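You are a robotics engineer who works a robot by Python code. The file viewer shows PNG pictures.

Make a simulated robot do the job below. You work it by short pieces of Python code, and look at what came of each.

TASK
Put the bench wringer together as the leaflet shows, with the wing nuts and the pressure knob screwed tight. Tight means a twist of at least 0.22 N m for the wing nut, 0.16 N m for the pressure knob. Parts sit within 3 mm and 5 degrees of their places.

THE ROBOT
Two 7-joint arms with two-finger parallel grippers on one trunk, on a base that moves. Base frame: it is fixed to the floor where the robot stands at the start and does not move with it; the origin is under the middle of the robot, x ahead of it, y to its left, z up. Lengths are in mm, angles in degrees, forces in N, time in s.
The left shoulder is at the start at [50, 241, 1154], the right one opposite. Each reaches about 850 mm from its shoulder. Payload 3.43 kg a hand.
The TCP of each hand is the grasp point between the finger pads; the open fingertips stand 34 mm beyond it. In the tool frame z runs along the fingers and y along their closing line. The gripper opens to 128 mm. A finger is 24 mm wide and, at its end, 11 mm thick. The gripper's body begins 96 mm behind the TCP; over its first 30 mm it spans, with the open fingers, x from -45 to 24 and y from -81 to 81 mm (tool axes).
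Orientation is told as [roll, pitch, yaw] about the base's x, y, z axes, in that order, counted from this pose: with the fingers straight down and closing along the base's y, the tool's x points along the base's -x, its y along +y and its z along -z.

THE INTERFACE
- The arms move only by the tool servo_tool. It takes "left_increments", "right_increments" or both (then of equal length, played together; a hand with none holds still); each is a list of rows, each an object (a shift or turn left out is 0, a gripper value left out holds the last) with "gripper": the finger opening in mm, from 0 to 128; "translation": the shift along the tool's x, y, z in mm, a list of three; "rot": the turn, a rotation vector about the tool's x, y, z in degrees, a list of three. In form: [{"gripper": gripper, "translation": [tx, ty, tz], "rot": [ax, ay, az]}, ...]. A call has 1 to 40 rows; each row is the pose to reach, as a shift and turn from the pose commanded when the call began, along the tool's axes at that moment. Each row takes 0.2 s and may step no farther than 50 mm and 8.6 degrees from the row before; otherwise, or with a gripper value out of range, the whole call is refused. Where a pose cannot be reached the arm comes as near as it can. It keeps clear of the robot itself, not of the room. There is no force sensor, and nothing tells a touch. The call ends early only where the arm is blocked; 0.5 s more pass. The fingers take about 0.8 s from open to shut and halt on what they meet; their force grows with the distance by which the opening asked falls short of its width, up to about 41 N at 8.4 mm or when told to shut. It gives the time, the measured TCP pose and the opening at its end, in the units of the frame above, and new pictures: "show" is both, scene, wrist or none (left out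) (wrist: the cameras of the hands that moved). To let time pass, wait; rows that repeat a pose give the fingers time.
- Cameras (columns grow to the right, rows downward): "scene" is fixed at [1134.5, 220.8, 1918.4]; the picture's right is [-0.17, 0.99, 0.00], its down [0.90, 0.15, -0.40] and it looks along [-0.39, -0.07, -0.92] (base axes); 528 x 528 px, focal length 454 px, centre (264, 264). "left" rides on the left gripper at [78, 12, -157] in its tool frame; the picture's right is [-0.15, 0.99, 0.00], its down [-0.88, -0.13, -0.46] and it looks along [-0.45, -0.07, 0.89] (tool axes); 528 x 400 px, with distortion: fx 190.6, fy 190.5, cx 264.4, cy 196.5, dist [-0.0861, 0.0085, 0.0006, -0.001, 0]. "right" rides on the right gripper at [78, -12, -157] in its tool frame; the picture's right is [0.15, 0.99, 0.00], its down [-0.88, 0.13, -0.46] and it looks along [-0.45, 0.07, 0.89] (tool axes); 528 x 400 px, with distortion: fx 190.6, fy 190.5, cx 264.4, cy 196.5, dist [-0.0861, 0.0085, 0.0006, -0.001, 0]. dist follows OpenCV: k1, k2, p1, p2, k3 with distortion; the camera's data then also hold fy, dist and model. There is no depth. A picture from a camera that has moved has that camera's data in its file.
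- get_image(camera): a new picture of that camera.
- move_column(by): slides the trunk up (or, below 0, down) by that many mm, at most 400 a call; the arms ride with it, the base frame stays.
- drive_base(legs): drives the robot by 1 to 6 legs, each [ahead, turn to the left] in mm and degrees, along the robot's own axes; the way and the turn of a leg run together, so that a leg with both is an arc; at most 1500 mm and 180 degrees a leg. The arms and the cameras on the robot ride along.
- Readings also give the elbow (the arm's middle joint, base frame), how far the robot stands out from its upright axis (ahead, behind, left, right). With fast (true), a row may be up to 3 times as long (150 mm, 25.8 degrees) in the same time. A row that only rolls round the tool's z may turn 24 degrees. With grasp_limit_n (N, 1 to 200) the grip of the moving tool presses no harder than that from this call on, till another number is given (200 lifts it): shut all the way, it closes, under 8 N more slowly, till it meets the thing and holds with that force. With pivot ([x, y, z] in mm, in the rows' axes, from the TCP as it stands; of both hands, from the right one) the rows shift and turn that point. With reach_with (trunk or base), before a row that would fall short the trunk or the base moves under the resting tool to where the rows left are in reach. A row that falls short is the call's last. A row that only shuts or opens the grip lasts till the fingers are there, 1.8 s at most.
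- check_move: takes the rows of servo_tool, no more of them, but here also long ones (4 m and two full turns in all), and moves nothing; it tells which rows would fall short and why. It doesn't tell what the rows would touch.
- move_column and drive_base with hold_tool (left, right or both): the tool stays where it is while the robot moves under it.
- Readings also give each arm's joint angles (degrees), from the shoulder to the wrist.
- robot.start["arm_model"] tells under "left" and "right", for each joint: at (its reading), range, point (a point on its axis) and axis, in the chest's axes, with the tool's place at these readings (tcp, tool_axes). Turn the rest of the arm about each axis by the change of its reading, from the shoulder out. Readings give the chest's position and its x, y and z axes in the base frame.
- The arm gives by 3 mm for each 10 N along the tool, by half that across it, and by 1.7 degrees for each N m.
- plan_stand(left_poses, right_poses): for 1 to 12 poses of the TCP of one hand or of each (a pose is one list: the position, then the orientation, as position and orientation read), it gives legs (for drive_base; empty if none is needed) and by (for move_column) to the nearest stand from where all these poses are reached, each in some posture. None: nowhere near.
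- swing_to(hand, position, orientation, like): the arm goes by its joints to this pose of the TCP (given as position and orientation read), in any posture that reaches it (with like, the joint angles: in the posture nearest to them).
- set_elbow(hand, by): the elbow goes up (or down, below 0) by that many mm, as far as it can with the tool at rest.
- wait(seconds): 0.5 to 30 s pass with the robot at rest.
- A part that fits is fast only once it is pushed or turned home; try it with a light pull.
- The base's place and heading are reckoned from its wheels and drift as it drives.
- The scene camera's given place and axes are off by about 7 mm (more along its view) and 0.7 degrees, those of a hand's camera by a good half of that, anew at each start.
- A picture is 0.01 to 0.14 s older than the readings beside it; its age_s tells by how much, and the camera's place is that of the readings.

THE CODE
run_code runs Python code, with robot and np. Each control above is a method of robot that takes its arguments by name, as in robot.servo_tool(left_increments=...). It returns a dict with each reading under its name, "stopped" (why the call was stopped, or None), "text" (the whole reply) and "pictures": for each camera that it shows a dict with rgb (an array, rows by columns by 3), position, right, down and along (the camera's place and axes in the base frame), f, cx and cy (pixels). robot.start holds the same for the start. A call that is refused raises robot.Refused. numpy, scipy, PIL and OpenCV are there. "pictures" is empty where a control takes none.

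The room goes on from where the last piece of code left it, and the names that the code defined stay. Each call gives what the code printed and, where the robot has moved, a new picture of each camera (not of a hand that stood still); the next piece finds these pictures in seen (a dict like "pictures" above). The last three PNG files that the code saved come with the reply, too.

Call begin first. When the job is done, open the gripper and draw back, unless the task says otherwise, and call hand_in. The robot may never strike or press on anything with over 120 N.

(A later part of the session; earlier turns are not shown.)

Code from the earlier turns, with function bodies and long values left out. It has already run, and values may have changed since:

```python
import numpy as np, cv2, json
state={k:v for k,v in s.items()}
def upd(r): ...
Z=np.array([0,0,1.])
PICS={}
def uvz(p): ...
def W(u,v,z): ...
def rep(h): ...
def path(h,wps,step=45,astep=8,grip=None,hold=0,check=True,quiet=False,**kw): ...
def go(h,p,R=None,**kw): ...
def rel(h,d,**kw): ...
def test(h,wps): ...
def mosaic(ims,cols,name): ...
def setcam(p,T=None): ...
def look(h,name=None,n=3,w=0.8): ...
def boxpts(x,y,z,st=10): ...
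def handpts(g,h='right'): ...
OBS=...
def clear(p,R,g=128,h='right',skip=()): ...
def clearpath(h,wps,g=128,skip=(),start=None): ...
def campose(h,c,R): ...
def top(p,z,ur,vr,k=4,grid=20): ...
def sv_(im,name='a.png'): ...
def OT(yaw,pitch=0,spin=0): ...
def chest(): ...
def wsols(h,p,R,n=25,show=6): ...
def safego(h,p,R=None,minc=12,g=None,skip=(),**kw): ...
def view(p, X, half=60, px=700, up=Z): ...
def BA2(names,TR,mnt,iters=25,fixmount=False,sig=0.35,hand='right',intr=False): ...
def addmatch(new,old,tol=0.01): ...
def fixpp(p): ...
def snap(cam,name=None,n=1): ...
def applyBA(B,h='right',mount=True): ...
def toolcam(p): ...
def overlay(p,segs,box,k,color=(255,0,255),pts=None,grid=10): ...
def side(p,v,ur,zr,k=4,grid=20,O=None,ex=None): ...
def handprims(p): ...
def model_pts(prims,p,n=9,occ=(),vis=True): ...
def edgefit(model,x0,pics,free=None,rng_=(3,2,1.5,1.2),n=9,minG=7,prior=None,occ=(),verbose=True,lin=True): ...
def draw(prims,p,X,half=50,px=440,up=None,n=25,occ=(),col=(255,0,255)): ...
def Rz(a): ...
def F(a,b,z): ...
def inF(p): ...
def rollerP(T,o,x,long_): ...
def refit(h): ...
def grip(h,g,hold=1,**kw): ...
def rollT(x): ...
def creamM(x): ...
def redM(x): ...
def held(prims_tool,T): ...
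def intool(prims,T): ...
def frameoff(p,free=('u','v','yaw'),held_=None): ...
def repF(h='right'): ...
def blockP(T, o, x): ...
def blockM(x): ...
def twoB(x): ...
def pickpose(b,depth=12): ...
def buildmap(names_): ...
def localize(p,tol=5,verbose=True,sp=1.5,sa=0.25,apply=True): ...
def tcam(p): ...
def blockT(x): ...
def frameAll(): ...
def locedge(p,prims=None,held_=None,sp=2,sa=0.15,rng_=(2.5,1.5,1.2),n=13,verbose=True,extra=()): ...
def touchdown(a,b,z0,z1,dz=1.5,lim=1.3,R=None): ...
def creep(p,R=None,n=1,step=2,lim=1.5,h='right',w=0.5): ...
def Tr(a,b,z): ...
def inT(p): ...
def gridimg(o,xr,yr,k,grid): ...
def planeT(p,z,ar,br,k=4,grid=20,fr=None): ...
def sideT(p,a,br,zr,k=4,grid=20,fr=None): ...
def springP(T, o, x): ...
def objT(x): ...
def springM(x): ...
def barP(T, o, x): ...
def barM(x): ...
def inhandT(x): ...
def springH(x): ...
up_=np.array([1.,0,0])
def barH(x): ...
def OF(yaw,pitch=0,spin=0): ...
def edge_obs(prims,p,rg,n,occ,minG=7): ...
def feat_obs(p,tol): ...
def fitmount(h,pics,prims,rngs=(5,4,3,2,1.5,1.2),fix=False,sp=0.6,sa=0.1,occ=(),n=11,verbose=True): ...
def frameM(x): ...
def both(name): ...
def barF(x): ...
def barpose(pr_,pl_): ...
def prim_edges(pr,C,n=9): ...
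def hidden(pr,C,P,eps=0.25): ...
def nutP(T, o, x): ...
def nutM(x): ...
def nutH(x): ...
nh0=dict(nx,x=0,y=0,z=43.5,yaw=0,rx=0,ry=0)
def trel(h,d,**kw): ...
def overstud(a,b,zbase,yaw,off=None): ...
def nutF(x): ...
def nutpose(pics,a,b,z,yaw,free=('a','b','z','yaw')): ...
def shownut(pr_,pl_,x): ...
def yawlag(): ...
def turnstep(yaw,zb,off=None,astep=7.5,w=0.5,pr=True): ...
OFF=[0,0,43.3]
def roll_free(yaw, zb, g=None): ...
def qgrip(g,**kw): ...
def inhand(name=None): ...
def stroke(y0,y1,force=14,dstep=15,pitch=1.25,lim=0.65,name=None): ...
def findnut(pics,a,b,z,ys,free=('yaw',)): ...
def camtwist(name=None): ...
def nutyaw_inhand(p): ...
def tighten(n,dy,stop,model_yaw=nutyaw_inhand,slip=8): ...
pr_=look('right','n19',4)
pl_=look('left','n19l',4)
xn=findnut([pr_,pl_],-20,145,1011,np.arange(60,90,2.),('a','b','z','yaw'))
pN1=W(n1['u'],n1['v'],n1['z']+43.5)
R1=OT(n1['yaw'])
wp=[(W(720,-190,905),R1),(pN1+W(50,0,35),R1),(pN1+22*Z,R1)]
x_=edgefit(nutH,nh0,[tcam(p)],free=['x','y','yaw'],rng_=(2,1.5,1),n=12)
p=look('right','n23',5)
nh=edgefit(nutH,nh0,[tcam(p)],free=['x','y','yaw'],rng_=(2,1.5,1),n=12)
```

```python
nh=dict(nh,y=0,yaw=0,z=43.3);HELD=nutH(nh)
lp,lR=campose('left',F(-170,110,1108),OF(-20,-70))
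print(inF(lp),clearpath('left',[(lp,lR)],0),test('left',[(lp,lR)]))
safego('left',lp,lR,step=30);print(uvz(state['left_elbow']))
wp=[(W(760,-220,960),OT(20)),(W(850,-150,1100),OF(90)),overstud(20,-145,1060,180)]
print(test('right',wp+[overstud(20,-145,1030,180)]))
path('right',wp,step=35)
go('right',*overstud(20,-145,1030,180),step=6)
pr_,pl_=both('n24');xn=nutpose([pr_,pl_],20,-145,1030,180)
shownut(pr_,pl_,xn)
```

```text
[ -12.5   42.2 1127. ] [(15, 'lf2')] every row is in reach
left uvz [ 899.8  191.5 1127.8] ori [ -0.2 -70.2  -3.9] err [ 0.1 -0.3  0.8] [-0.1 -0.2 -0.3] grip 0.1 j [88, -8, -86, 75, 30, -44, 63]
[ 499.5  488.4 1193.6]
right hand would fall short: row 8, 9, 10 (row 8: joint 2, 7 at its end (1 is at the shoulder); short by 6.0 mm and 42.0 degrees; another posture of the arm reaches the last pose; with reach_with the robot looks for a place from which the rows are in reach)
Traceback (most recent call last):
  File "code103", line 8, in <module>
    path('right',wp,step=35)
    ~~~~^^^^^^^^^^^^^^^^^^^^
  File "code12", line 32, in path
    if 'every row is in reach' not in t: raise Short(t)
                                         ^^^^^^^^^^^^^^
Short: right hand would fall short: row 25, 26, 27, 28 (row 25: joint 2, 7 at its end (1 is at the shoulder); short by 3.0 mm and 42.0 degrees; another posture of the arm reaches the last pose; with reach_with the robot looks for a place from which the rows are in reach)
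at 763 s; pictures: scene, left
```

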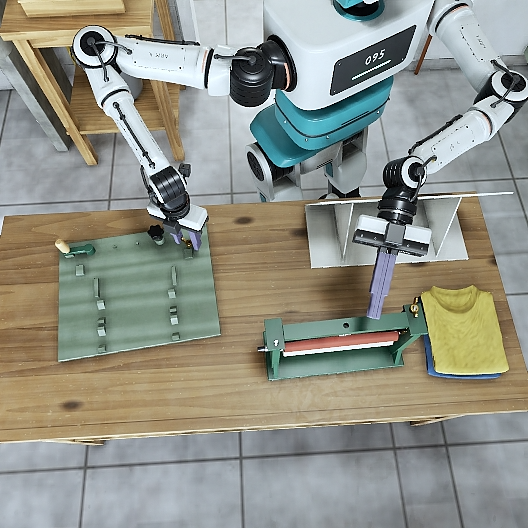

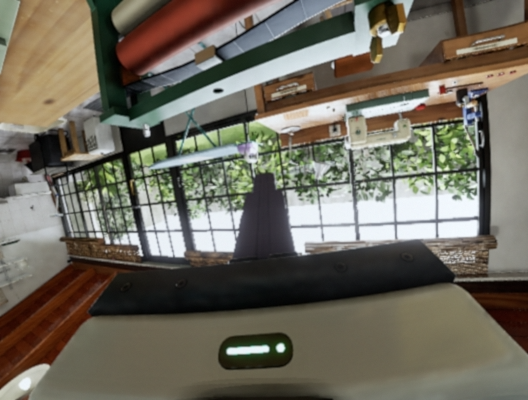

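```python
path('right',wp[:2],step=35)
path('right',wp[2:],step=35)
go('right',*overstud(20,-145,1030,180),step=6)
pr_,pl_=both('n24');xn=nutpose([pr_,pl_],20,-145,1030,180)
shownut(pr_,pl_,xn)
```

```text
right uvz [ 848.3 -149.3 1100.2] ori [ -0.2   0.  106.2] err [-1.7  0.7  0.2] [ 0.1 -0.2 -0. ] grip 41.4 j [85, 87, -60, 91, 90, -115, -61]
right uvz [ 942.9    7.6 1103.1] ori [   0.2   -0.1 -163.6] err [-0.4  0.8 -0.2] [-0.2  0.   0.2] grip 41.4 j [98, 56, -76, 67, 86, -111, -145]
right uvz [ 942.2    6.4 1073.5] ori [   0.2    0.1 -163.9] err [-1.1 -0.4  0.2] [-0.2 -0.2 -0.1] grip 41.4 j [94, 58, -76, 70, 86, -107, -144]
TCP abz [19.43, -145.7, 1073.68] dev [-0.28, -0.7, 0.38] [-0.08, 0.11, -0.14] edges 810 feats 25
TCP abz [-11.7, 41.45, 1126.77] dev [0.75, -0.78, -0.24] [-0.18, -0.24, -0.13] edges 532 feats 10
n 250 med 0.27 a=19.03(0.09), b=-145.80(0.14), z=1029.27(0.14), yaw=179.71(0.37)
at 772 s; pictures: scene, right, a.png
```

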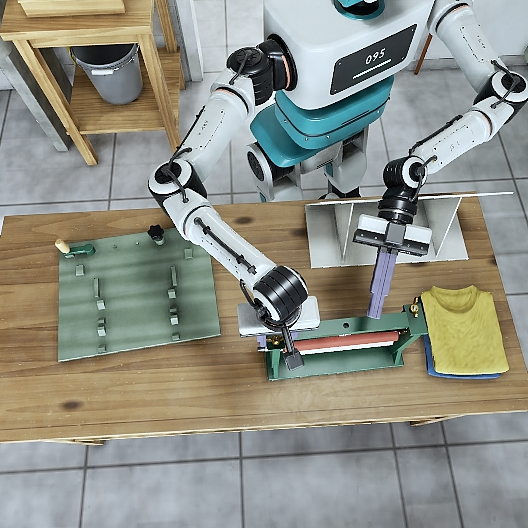

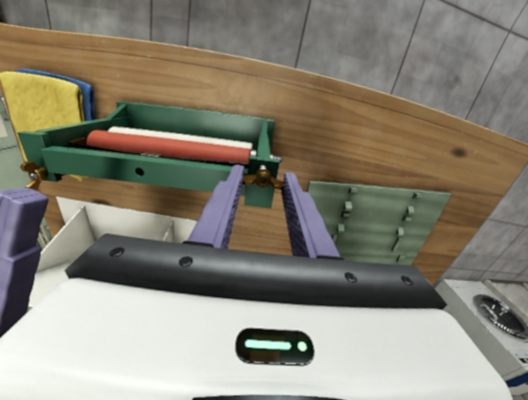

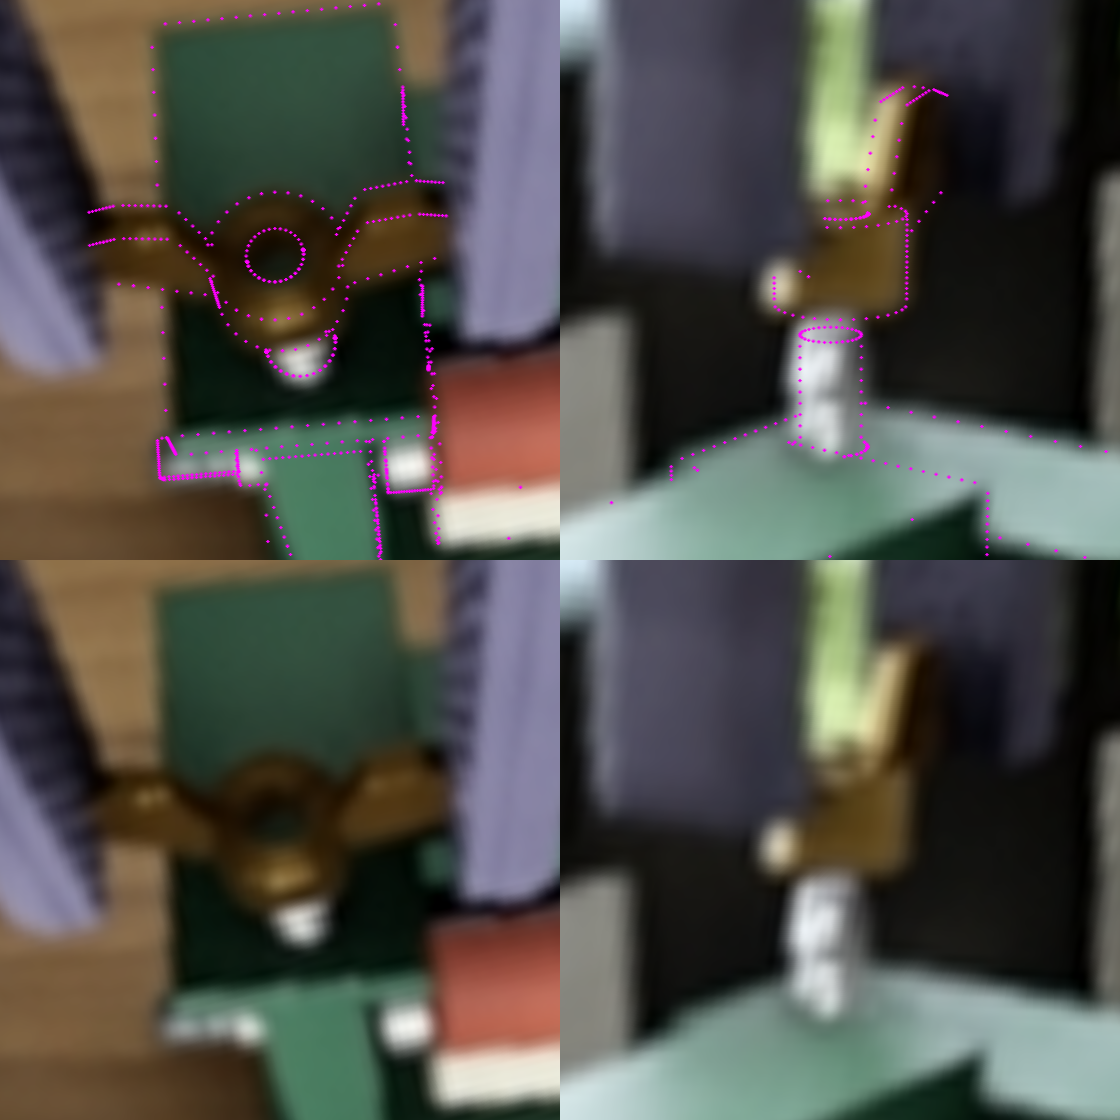

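```python
AX=[20.8,-144.3];nh['z']=44;nh['x']=0.1;HELD=nutH(nh)
go('right',*overstud(*AX,1028,180),step=1,quiet=True)
pr_,pl_=both('n25');xn=nutpose([pr_,pl_],20,-145,1028,180)
if abs(xn['a']-20)<0.7 and abs(xn['b']+145)<0.7:
    zb=1028
    for i in range(14):
        zb-=1.2;go('right',*overstud(*AX,zb,180),step=1,quiet=True);upd(robot.wait(seconds=0.5));l=repF()
        if l[2]>1.5:break
    print(zb)
    pr_,pl_=both('n26');xn=nutpose([pr_,pl_],20,-145,pr_['T'][0][2]-43.8,180)
shownut(pr_,pl_,xn)
```

```text
TCP abz [19.82, -144.98, 1072.65] dev [-0.88, -0.68, 0.65] [-0.02, 0.14, -0.13] edges 783 feats 22
TCP abz [-11.86, 41.44, 1126.84] dev [0.6, -0.78, -0.17] [-0.17, -0.25, -0.09] edges 522 feats 10
n 246 med 0.25 a=19.26(0.09), b=-145.10(0.13), z=1027.88(0.14), yaw=179.58(0.38)
at 774 s; pictures: scene, a.png
```

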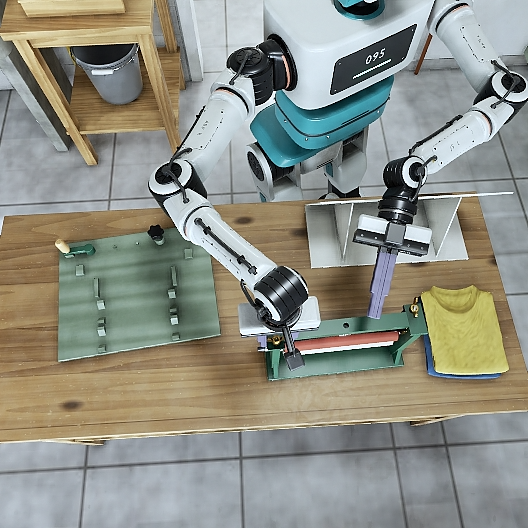

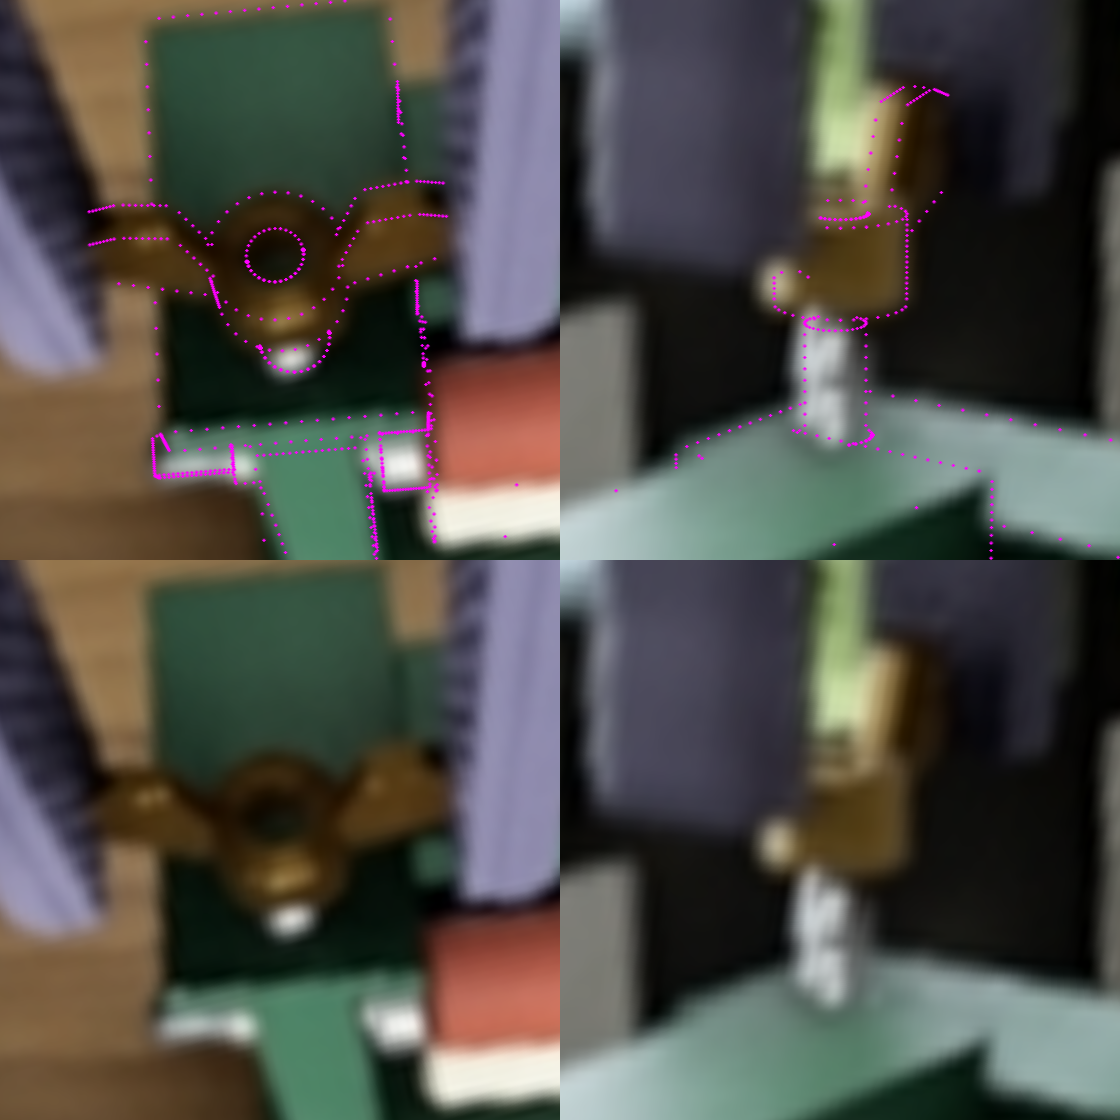

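```python
AX=[21.4,-144.3];zb=1028
for i in range(14):
    zb-=1.2;go('right',*overstud(*AX,zb,180),step=1,quiet=True);upd(robot.wait(seconds=0.5));l=repF()
    if l[2]>1.7:break
print(zb)
pr_,pl_=both('n26');xn=nutpose([pr_,pl_],20,-145,pr_['T'][0][2]-44.3,180)
shownut(pr_,pl_,xn)
```

```text
abz [  21.3 -144.3 1070.8] lag [-0.7 -0.1  0. ] rot [-0.2  0.  -0.1] grip 41.4
abz [  21.3 -144.3 1069.6] lag [-0.9  0.8  1.3] rot [-0.2  0.  -0.1] grip 41.4
abz [  21.3 -144.3 1068.4] lag [-0.1  0.2 -0.3] rot [-0.2  0.  -0.1] grip 41.4
abz [  21.3 -144.3 1067.2] lag [-0.2  0.5  0.6] rot [-0.2  0.  -0.1] grip 41.4
abz [  21.3 -144.3 1066. ] lag [-1.   0.4  0.3] rot [-0.2  0.  -0.1] grip 41.4
abz [  21.3 -144.3 1064.8] lag [ 1.  -0.8 -0.2] rot [-0.2  0.  -0.1] grip 41.4
abz [  21.3 -144.3 1063.6] lag [ 0.4 -0.5 -0.7] rot [-0.2  0.  -0.1] grip 41.4
abz [  21.3 -144.3 1062.4] lag [ 0.7 -0.6  0.7] rot [-0.2  0.1 -0. ] grip 41.4
abz [  21.3 -144.3 1061.2] lag [-1.1  0.7  0.7] rot [-0.3  0.  -0. ] grip 41.4
abz [  21.3 -144.3 1060. ] lag [-0.7 -0.2 -0.4] rot [-0.2  0.1 -0. ] grip 41.4
abz [  21.3 -144.3 1058.8] lag [-0.7 -0.3  0.6] rot [-0.2  0.  -0. ] grip 41.4
abz [  21.3 -144.3 1057.6] lag [-0.7 -0.3  1.8] rot [-0.3  0.  -0. ] grip 41.4
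1013.5999999999995
TCP abz [20.33, -145.44, 1059.15] dev [-0.97, -1.14, 1.55] [-0.06, 0.2, -0.14] edges 802 feats 23
TCP abz [-12.07, 41.39, 1127.16] dev [0.39, -0.83, 0.15] [-0.22, -0.23, -0.15] edges 482 feats 8
n 261 med 0.27 a=19.59(0.10), b=-145.37(0.13), z=1014.76(0.16), yaw=180.10(0.36)
at 788 s; pictures: scene, right, a.png
```

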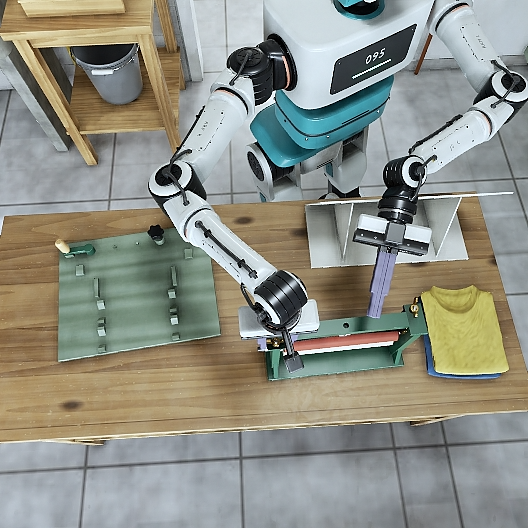

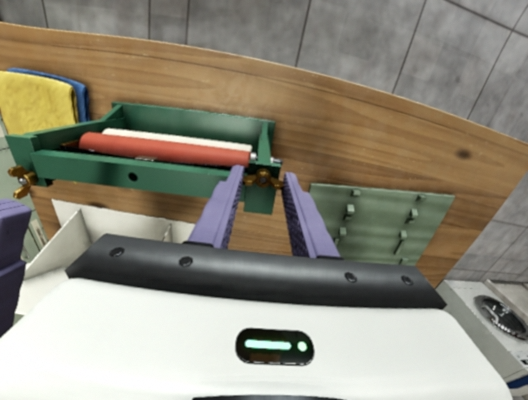

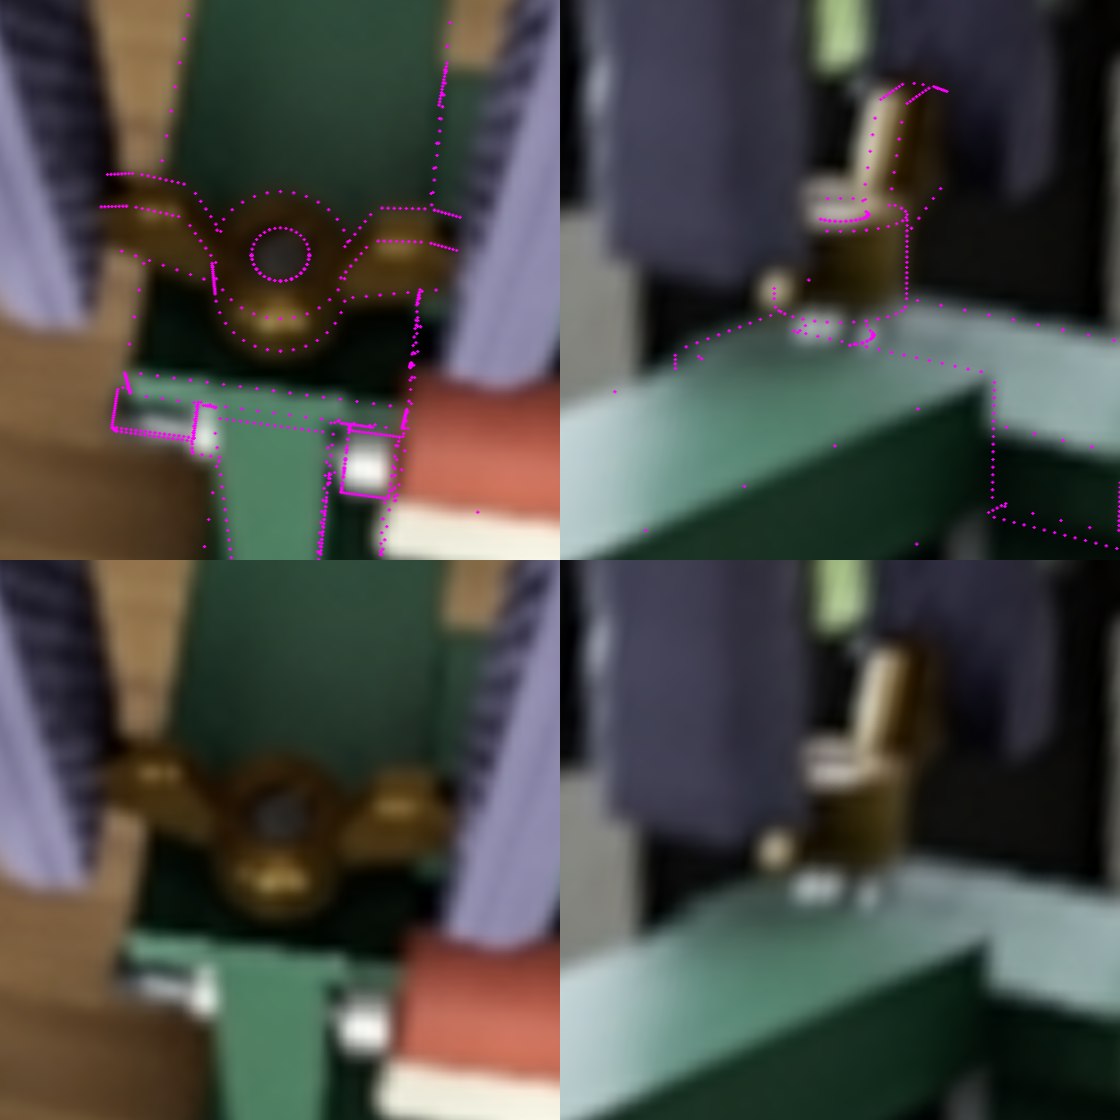

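```python
YAW=[180];ZB=[zb];AX=[21.2,-144.1]
for y in range(160,-121,-20):
    yl,l=turnstep(y,ZB[0]-0.07,pr=(y%60==0))
    if yl>0.7:break
z_=ZB[0]
for dz in(1.5,3,4.5):turnstep(YAW[0],z_+dz)
turnstep(YAW[0],z_+1.6)
ZB[0]=ZB[0]+44-43.3
for k in range(5):
    if stroke(60,-120,name='n12',dstep=15):print('RESISTANCE');break
pr_,pl_=both('n27');xn=nutpose([pr_,pl_],20,-145,ZB[0],YAW[0])
shownut(pr_,pl_,xn)
```

```text
yaw 120.0 zb 1013.39 twistlag -0.02 lag [-0.5 -0.5  1.8] grip 41.4 j7 -84.0
yaw 60.0 zb 1013.18 twistlag 0.08 lag [-0.4 -0.4  1.7] grip 41.4 j7 -24.3
yaw 0.0 zb 1012.97 twistlag -0.12 lag [0.4 0.6 0.8] grip 41.4 j7 35.9
yaw -60.0 zb 1012.76 twistlag 0.08 lag [0.3 0.4 0.7] grip 41.4 j7 95.5
yaw -120.0 zb 1012.55 twistlag 0.18 lag [ 0.1 -0.6  1.9] grip 41.4 j7 155.3
yaw -120.0 zb 1014.05 twistlag 0.18 lag [ 0.1 -0.6  0.4] grip 41.4 j7 155.3
yaw -120.0 zb 1015.55 twistlag 0.18 lag [ 0.1 -0.5 -1.1] grip 41.4 j7 155.3
yaw -120.0 zb 1017.05 twistlag 0.18 lag [ 0.1 -0.5 -2.6] grip 41.4 j7 155.6
yaw -120.0 zb 1014.15 twistlag 0.18 lag [ 0.  -0.4  0.3] grip 41.4 j7 155.5
in hand x 0.88 y -0.47 yaw 0.4; in hand x 0.71 y 0.43 yaw 0.2; yaw -120 zb 1014.22 grip 41.4 41.4 lag [-0.4 -0.4 -0.1] 
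   twist [-0.02, -0.02, -0.32, -0.22, -0.22, -0.12, -0.22, -0.02, -0.32, -0.02, 0.08, -0.22]
in hand x 1.13 y -0.43 yaw 0.6; in hand x 0.77 y 0.55 yaw 0.2; yaw -120 zb 1013.6 grip 41.5 41.5 lag [-0.2 -0.2 -2.5] 
   twist [-0.02, -0.32, -0.12, -0.22, -0.32, -0.32, -0.12, -0.32, -0.22, -0.22, -0.22, -0.12]
in hand x 0.04 y -0.38 yaw -6.5; in hand x 0.04 y 0.31 yaw 0.6; yaw -120 zb 1012.97 grip 41.1 41.1 lag [-0.5 -0.6 -3. ] 
   twist [-0.02, -0.02, -0.02, 0.08, 0.18, -0.02, -0.02, -0.22, -0.22, -0.02, -0.02, 0.08]
in hand x 0.06 y -0.65 yaw 1.5; in hand x 0.17 y 0.38 yaw -0.3; yaw -120 zb 1012.35 grip 41.5 41.5 lag [-1.  -1.5 -2.3] 
   twist [-0.12, -0.22, -0.22, -0.22, -0.42, -0.22, -0.32, -0.12, -0.02, -0.22, 0.08, -0.22]
in hand x 0.42 y 0.23 yaw 2.0; in hand x 0.21 y 0.36 yaw -0.1; yaw -120 zb 1011.72 grip 41.0 41.0 lag [-0.2 -1.  -1.9] 
   twist [-0.22, -0.32, -0.12, -0.32, -0.32, -0.32, -0.32, -0.42, -0.02, -0.32, -0.12, -0.32]
TCP abz [20.89, -145.77, 1053.41] dev [-0.31, -1.67, -1.62] [-0.08, 0.3, -0.22] edges 362 feats 32
TCP abz [-11.59, 41.28, 1126.79] dev [0.86, -0.95, -0.23] [-0.23, -0.26, -0.21] edges 463 feats 9
n 185 med 0.22 a=21.49(0.08), b=-145.04(0.13), z=1012.41(0.29), yaw=-119.53(0.44)
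at 933 s; pictures: scene, right, a.png
```

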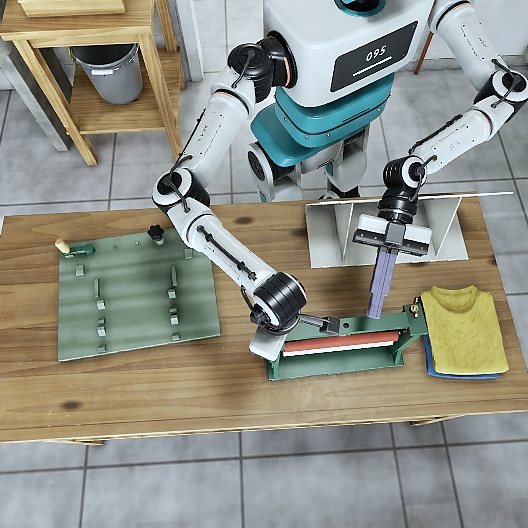

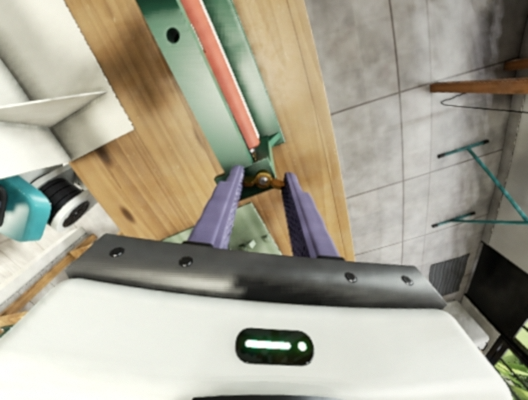

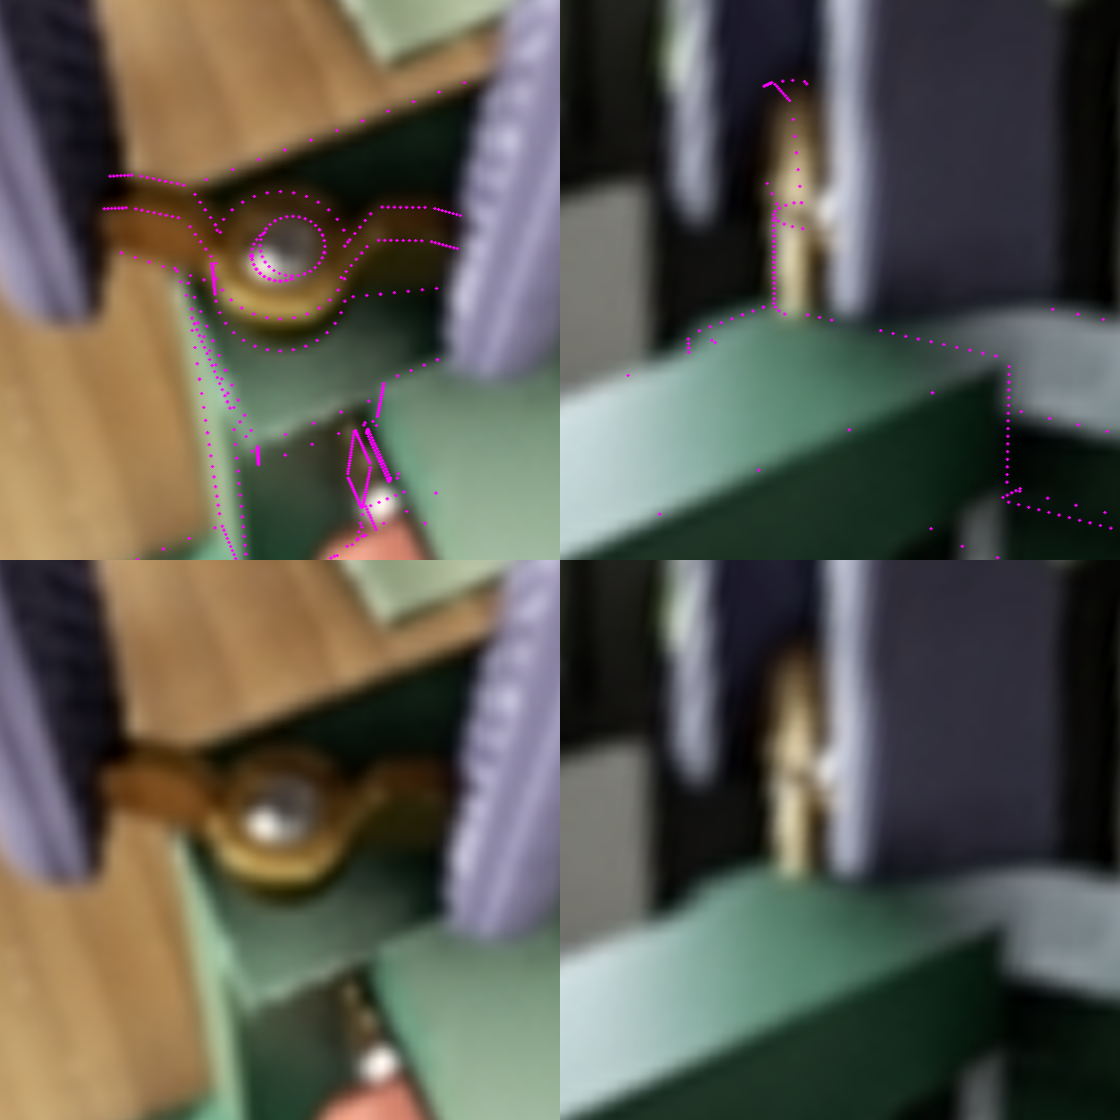

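```python
qgrip(54);ZB[0]+=1.5
for k in range(4):
    if stroke(60,-120,name='n12',dstep=10):print('RESISTANCE');break
qgrip(56)
pr_,pl_=both('n28');xn=findnut([pr_,pl_],20,-145,1011,YAW[0]+np.arange(-4,30,2.),('a','b','z','yaw'))
shownut(pr_,pl_,xn)
```

```text
in hand x 0.10 y -0.60 yaw 1.7; in hand x 0.33 y 0.43 yaw 0.2; yaw -120 zb 1012.6 grip 41.1 41.1 lag [-0.1 -0.4 -3.6] 
   twist [-0.12, -0.02, 0.08, -0.12, -0.12, 0.08, 0.18, -0.22, -0.22, -0.22, -0.02, 0.08, 0.28, -0.32, 0.08, -0.12, 0.08, -0.02]
in hand x 0.30 y -0.35 yaw 2.1; in hand x -1.14 y -1.45 yaw 0.7; yaw -60 zb 1012.18 grip 41.1 40.2 lag [-1.  -0.2 -2.6] 
   twist [-0.12, -0.02, -0.32, -0.22, -0.22, -0.12, -0.12, 0.18, 0.08, -0.02, 0.08, 0.08]
RESISTANCE
TCP abz [20.04, -144.43, 1053.36] dev [-1.16, -0.33, -2.12] [-0.21, 0.22, 0.09] edges 227 feats 91
TCP abz [-11.66, 41.39, 1126.8] dev [0.8, -0.83, -0.21] [-0.19, -0.23, -0.13] edges 491 feats 7
n 313 med 0.3 a=19.75(0.09), b=-144.49(0.11), z=1012.47(0.14), yaw=-44.83(0.40)
at 993 s; pictures: scene, right, a.png
```

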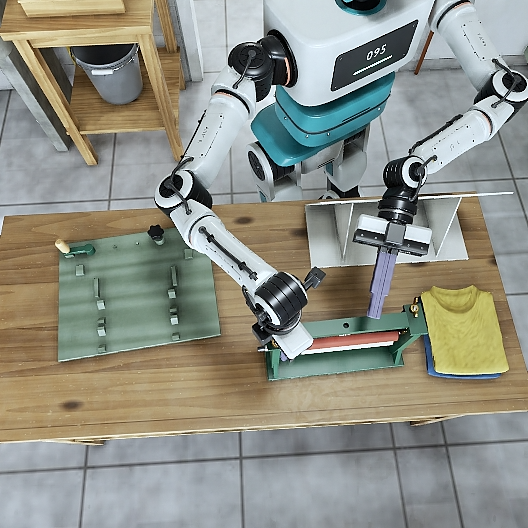

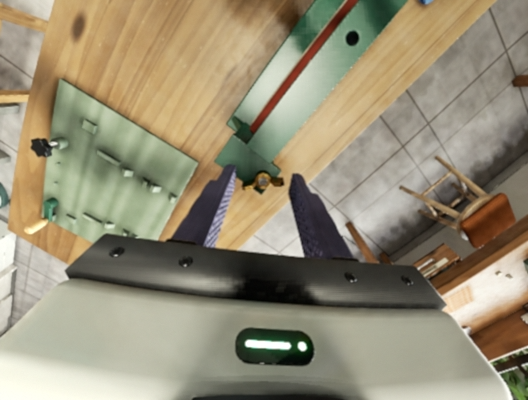

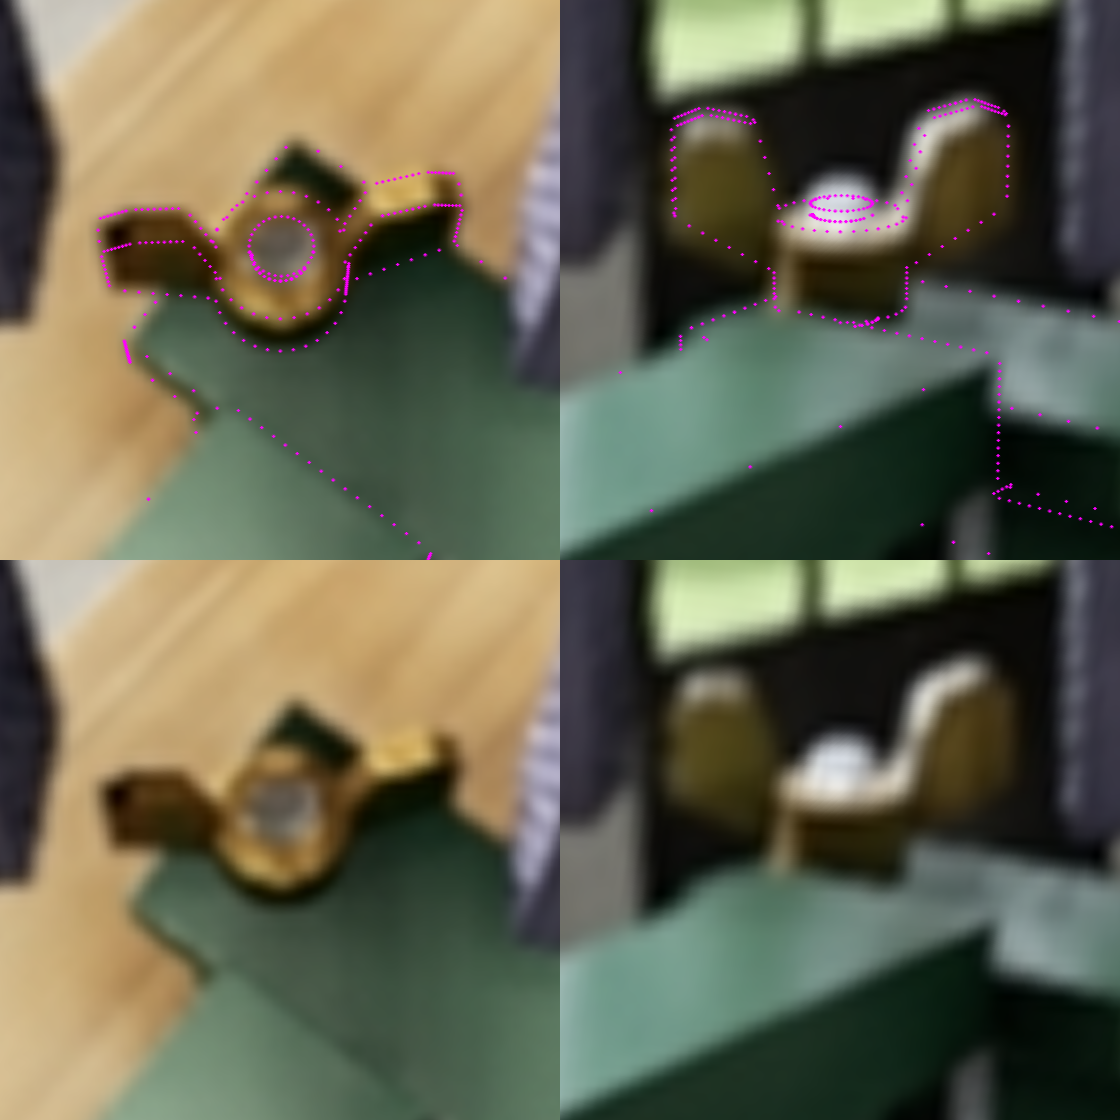

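```python
import inspect
AX[:]=[20.6,-144.5]
roll_free(135.2,1013.0);upd(robot.wait(seconds=0.6));print(yawlag())
p=look('right','tq',4);print('in hand',nutyaw_inhand(p))
x=edgefit(nutH,dict(nh0,z=44,yaw=0),[tcam(p)],free=['x','y','z','yaw'],rng_=(2,1.5,1),n=12)
print(state['right_joint angles'],state['right_gripper_width'])
```

```text
(np.float64(-0.01976595798572519), array([-0.1, -0. , -3.1]))
in hand 2.988610061767138
n 160 med 0.22 x=-0.18(0.49), y=-0.40(0.10), z=44.65(1.23), yaw=2.96(0.57)
[83.2, 57.9, -64.2, 71.4, 79.6, -107.6, -99.2] 56.7
at 997 s; pictures: scene, right
```

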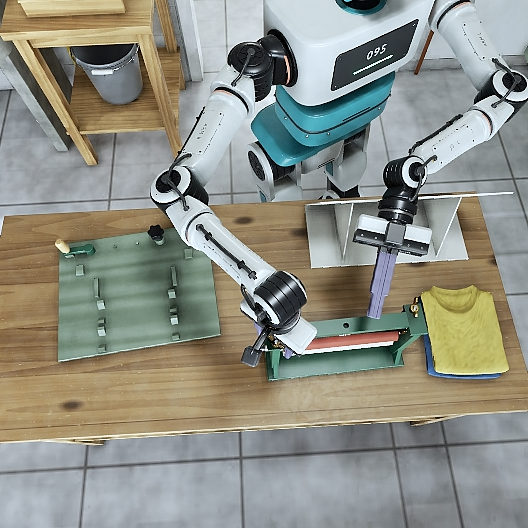

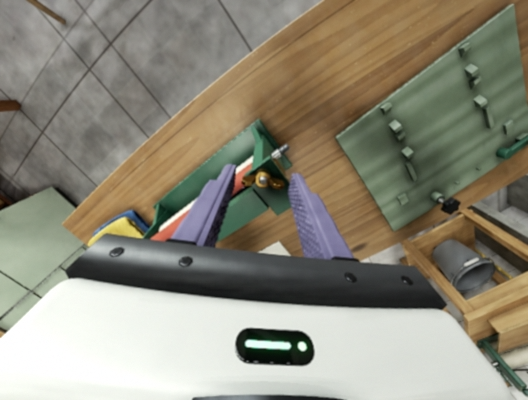

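```python
roll_free(138,1013.2);print(qgrip(46));print(qgrip(0,grasp_limit_n=200));upd(robot.wait(seconds=0.5))
print(yawlag());p,tw=camtwist('tq');print('baseline',tw,nutyaw_inhand(p))
p=tighten(12,4,0.9)
```

```text
50.6
40.7
(np.float64(-0.019765942933098062), array([ 0.4, -0.5, -1.7]))
baseline -0.11776577116985895 15.88450173204552
hand 134.0 twist read 0.18 cam 0.06  part in hand 16.8 -> part 150.8 grip 40.7 j7 -98.2 lag [ 0.4 -0.5 -1.7]
at 1004 s; pictures: scene, right
```

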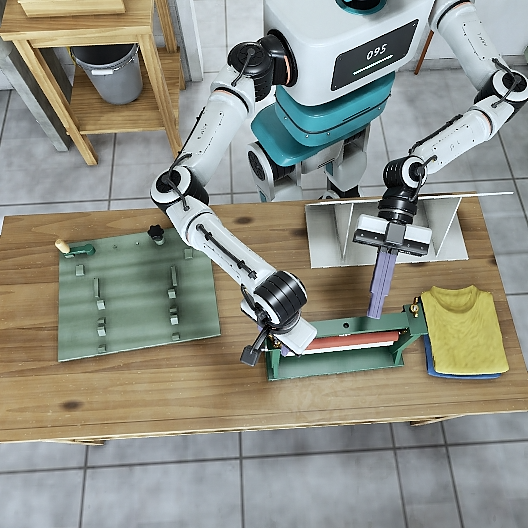

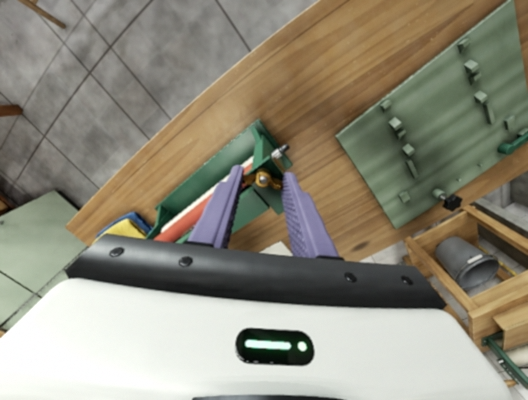

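```python
pr_,pl_=both('tr')
xn2=findnut([pr_,pl_],20,-144.5,1012,np.arange(120,170,3.),free=('a','b','z','yaw'))
shownut(pr_,pl_,xn2);print(YAW,state['right_gripper_width'])
```

```text
TCP abz [19.98, -145.15, 1055.24] dev [-0.62, -0.65, -1.25] [0.06, -0.07, 0.04] edges 344 feats 52
TCP abz [-11.76, 41.35, 1126.85] dev [0.7, -0.87, -0.17] [-0.18, -0.24, -0.11] edges 513 feats 8
n 261 med 0.33 a=20.86(0.09), b=-145.43(0.10), z=1011.57(0.15), yaw=133.12(0.50)
[134] 40.7
at 1005 s; pictures: scene, a.png
```

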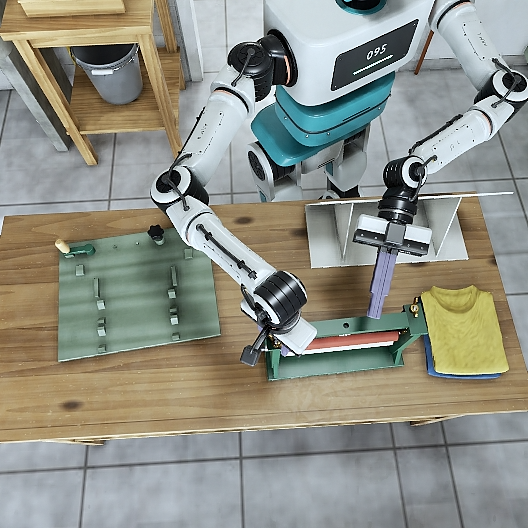

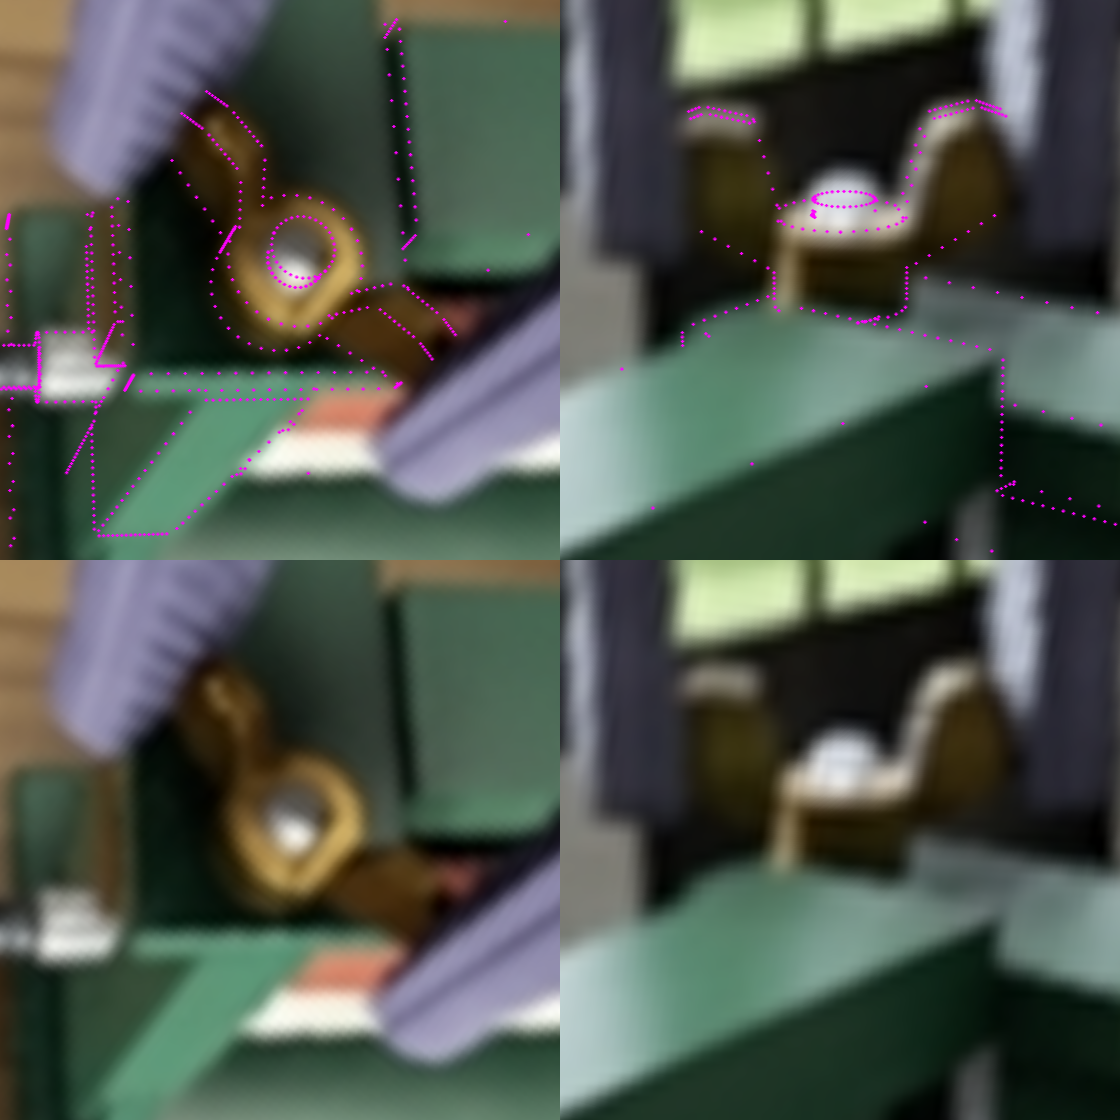

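```python
def tighten2(n,dy,stop,slip=8):
    global xn2,pr_,pl_
    for i in range(n):
        yl,l=turnstep(YAW[0]-dy,ZB[0]-dy/360*1.25,OFF,pr=False)
        pr_,tw=camtwist('tq');pl_=look('left','tql',3,w=0.5);fitmount('left',[pl_],frameAll(),rngs=(2,1.2),fix=True,occ=handprims(pr_),sp=0.8,sa=0.15,verbose=False);pl_['occ']=handprims(pr_)
        import io,contextlib
        with contextlib.redirect_stdout(io.StringIO()):
            xn2=findnut([pr_,pl_],20.5,-145.2,1011.7,np.arange(YAW[0]-4,YAW[0]+18,2.),free=('a','b','yaw'))
        ny=xn2['yaw']-YAW[0]
        print(f"hand {YAW[0]:.1f} twist read {yl:.2f} cam {tw:.2f}  nut {xn2['yaw']:.1f} (rel {ny:.1f}) grip {state['right_gripper_width']} j7 {state['right_joint angles'][6]} lag",l)
        if (yl+tw)/2>stop or ny>slip:break
tighten2(12,5,0.9)
```

```text
hand 129.0 twist read 0.38 cam 0.28  nut 128.1 (rel -0.9) grip 40.7 j7 -93.4 lag [ 0.6 -0.4 -1.7]
hand 124.0 twist read 0.18 cam 0.11  nut 122.7 (rel -1.3) grip 40.7 j7 -88.1 lag [ 0.6 -0.4 -1.7]
hand 119.0 twist read 0.18 cam 0.10  nut 117.7 (rel -1.3) grip 40.7 j7 -83.1 lag [ 0.6 -0.4 -1.6]
hand 114.0 twist read 0.48 cam 0.38  nut 112.7 (rel -1.3) grip 40.7 j7 -78.5 lag [ 0.6 -0.4 -1.6]
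hand 109.0 twist read 0.58 cam 0.35  nut 107.1 (rel -1.9) grip 40.7 j7 -73.5 lag [ 0.7 -0.4 -1.6]
hand 104.0 twist read 0.38 cam 0.25  nut 102.6 (rel -1.4) grip 40.7 j7 -68.4 lag [ 0.7 -0.4 -1.6]
hand 99.0 twist read 0.38 cam 0.24  nut 97.0 (rel -2.0) grip 40.7 j7 -63.5 lag [ 0.7 -0.4 -1.6]
hand 94.0 twist read 0.28 cam 0.24  nut 92.6 (rel -1.4) grip 40.7 j7 -58.4 lag [ 0.7 -0.3 -1.5]
hand 89.0 twist read 0.28 cam 0.25  nut 89.2 (rel 0.2) grip 40.7 j7 -53.5 lag [-0.4 -0.9 -2.2]
hand 84.0 twist read 0.58 cam 0.40  nut 85.7 (rel 1.7) grip 40.7 j7 -48.6 lag [-0.3 -0.7 -2.2]
hand 79.0 twist read 0.28 cam 0.13  nut 80.5 (rel 1.5) grip 40.7 j7 -43.5 lag [-0.3 -1.1 -2.2]
hand 74.0 twist read 0.38 cam 0.33  nut 76.5 (rel 2.5) grip 40.7 j7 -38.7 lag [-0.2 -0.9 -2.2]
at 1030 s; pictures: scene, right
```

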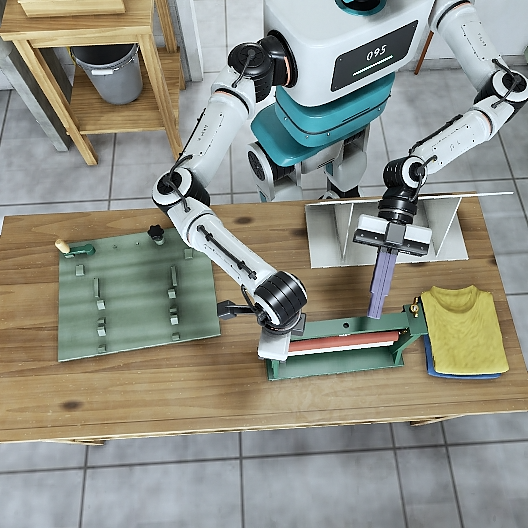

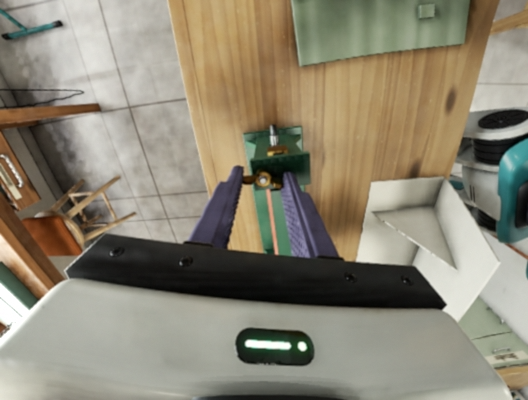

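```python
tighten2(10,4,0.9,slip=9)
```

```text
hand 70.0 twist read 0.78 cam 0.46  nut 72.8 (rel 2.8) grip 40.7 j7 -34.8 lag [-0.2 -0.9 -2.2]
hand 66.0 twist read 0.38 cam 0.22  nut 71.1 (rel 5.1) grip 40.7 j7 -30.3 lag [-0.1 -0.7 -2.2]
hand 62.0 twist read 0.48 cam 0.34  nut 68.7 (rel 6.7) grip 40.5 j7 -26.3 lag [-0.2 -1.  -2.1]
hand 58.0 twist read 0.58 cam 0.52  nut 66.4 (rel 8.4) grip 40.5 j7 -22.6 lag [-0.2 -1.  -2.2]
hand 54.0 twist read 0.58 cam 0.51  nut 65.8 (rel 11.8) grip 40.4 j7 -18.7 lag [-0.1 -1.  -2.4]
at 1040 s; pictures: scene, right
```

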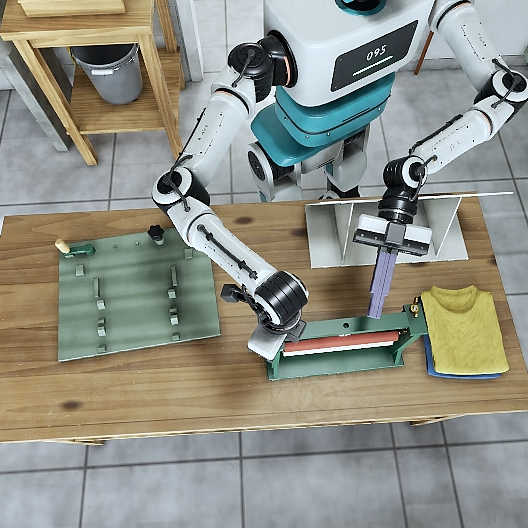

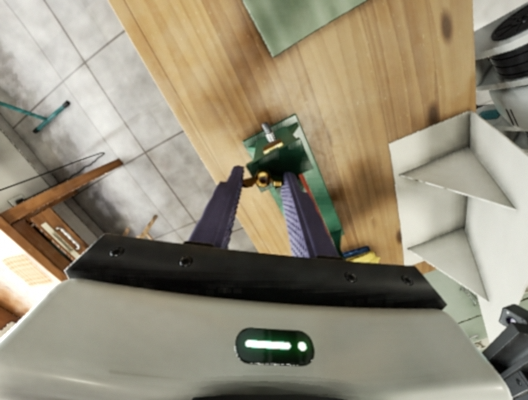

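```python
qgrip(52);upd(robot.wait(seconds=0.5));print('open twist',yawlag(),camtwist()[1])
roll_free(69,ZB[0]);print(qgrip(46));print(qgrip(0,grasp_limit_n=200));print('base',yawlag(),camtwist()[1])
tighten2(7,4,0.9,slip=9)
```

```text
open twist (np.float64(-0.01924229899970511), array([-0.8,  1.2, -2. ])) -0.1349337613916224
46.4
40.6
base (np.float64(0.28075671099504923), array([-0.3,  1.2, -1.1])) 0.17353172878276563
hand 65.0 twist read 0.38 cam 0.27  nut 65.8 (rel 0.8) grip 40.6 j7 -29.5 lag [-0.1  1.4 -1.1]
hand 61.0 twist read 0.38 cam 0.28  nut 64.3 (rel 3.3) grip 40.6 j7 -25.6 lag [-0.1  1.  -1.1]
hand 57.0 twist read 0.68 cam 0.42  nut 62.3 (rel 5.3) grip 40.6 j7 -21.6 lag [ 0.   1.2 -1. ]
hand 53.0 twist read 0.38 cam 0.30  nut 62.4 (rel 9.4) grip 40.3 j7 -17.5 lag [-0.2  0.8 -0.9]
at 1056 s; pictures: scene
```

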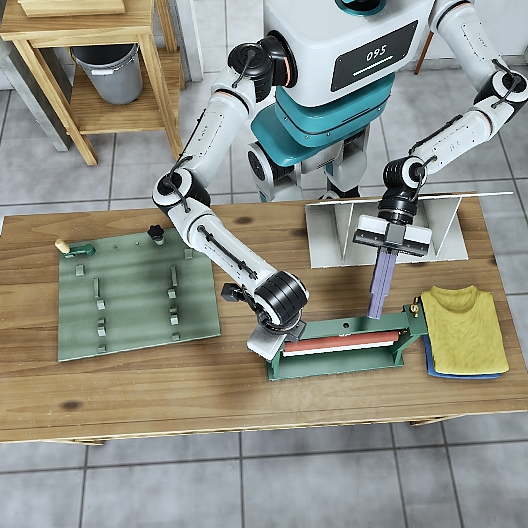

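```python
qgrip(54);upd(robot.wait(seconds=0.5));print('open twist',yawlag(),camtwist()[1])
AX[:]=[20.6,-145.0]
roll_free(62.4-92,ZB[0]);upd(robot.wait(seconds=0.5));print(yawlag())
pr_,pl_=both('tr')
xn2=findnut([pr_,pl_],20.5,-145.2,1011.7,np.arange(50,76,2.),free=('a','b','yaw'))
shownut(pr_,pl_,xn2);print(YAW,state['right_gripper_width'])
```

```text
open twist (np.float64(0.2802337524491937), array([-0.3,  0.8, -0.9])) 0.22397036825118916
(np.float64(-0.11959127806648354), array([ 1.5,  0.9, -3.7]))
TCP abz [20.97, -144.97, 1054.7] dev [0.37, 0.03, -1.46] [-0.03, 0.22, -0.05] edges 473 feats 70
TCP abz [-11.75, 41.41, 1126.87] dev [0.71, -0.81, -0.15] [-0.19, -0.23, -0.11] edges 498 feats 7
n 313 med 0.32 a=20.21(0.13), b=-145.00(0.09), yaw=62.87(0.21)
[-29.6] 54.7
at 1062 s; pictures: scene, right, a.png
```

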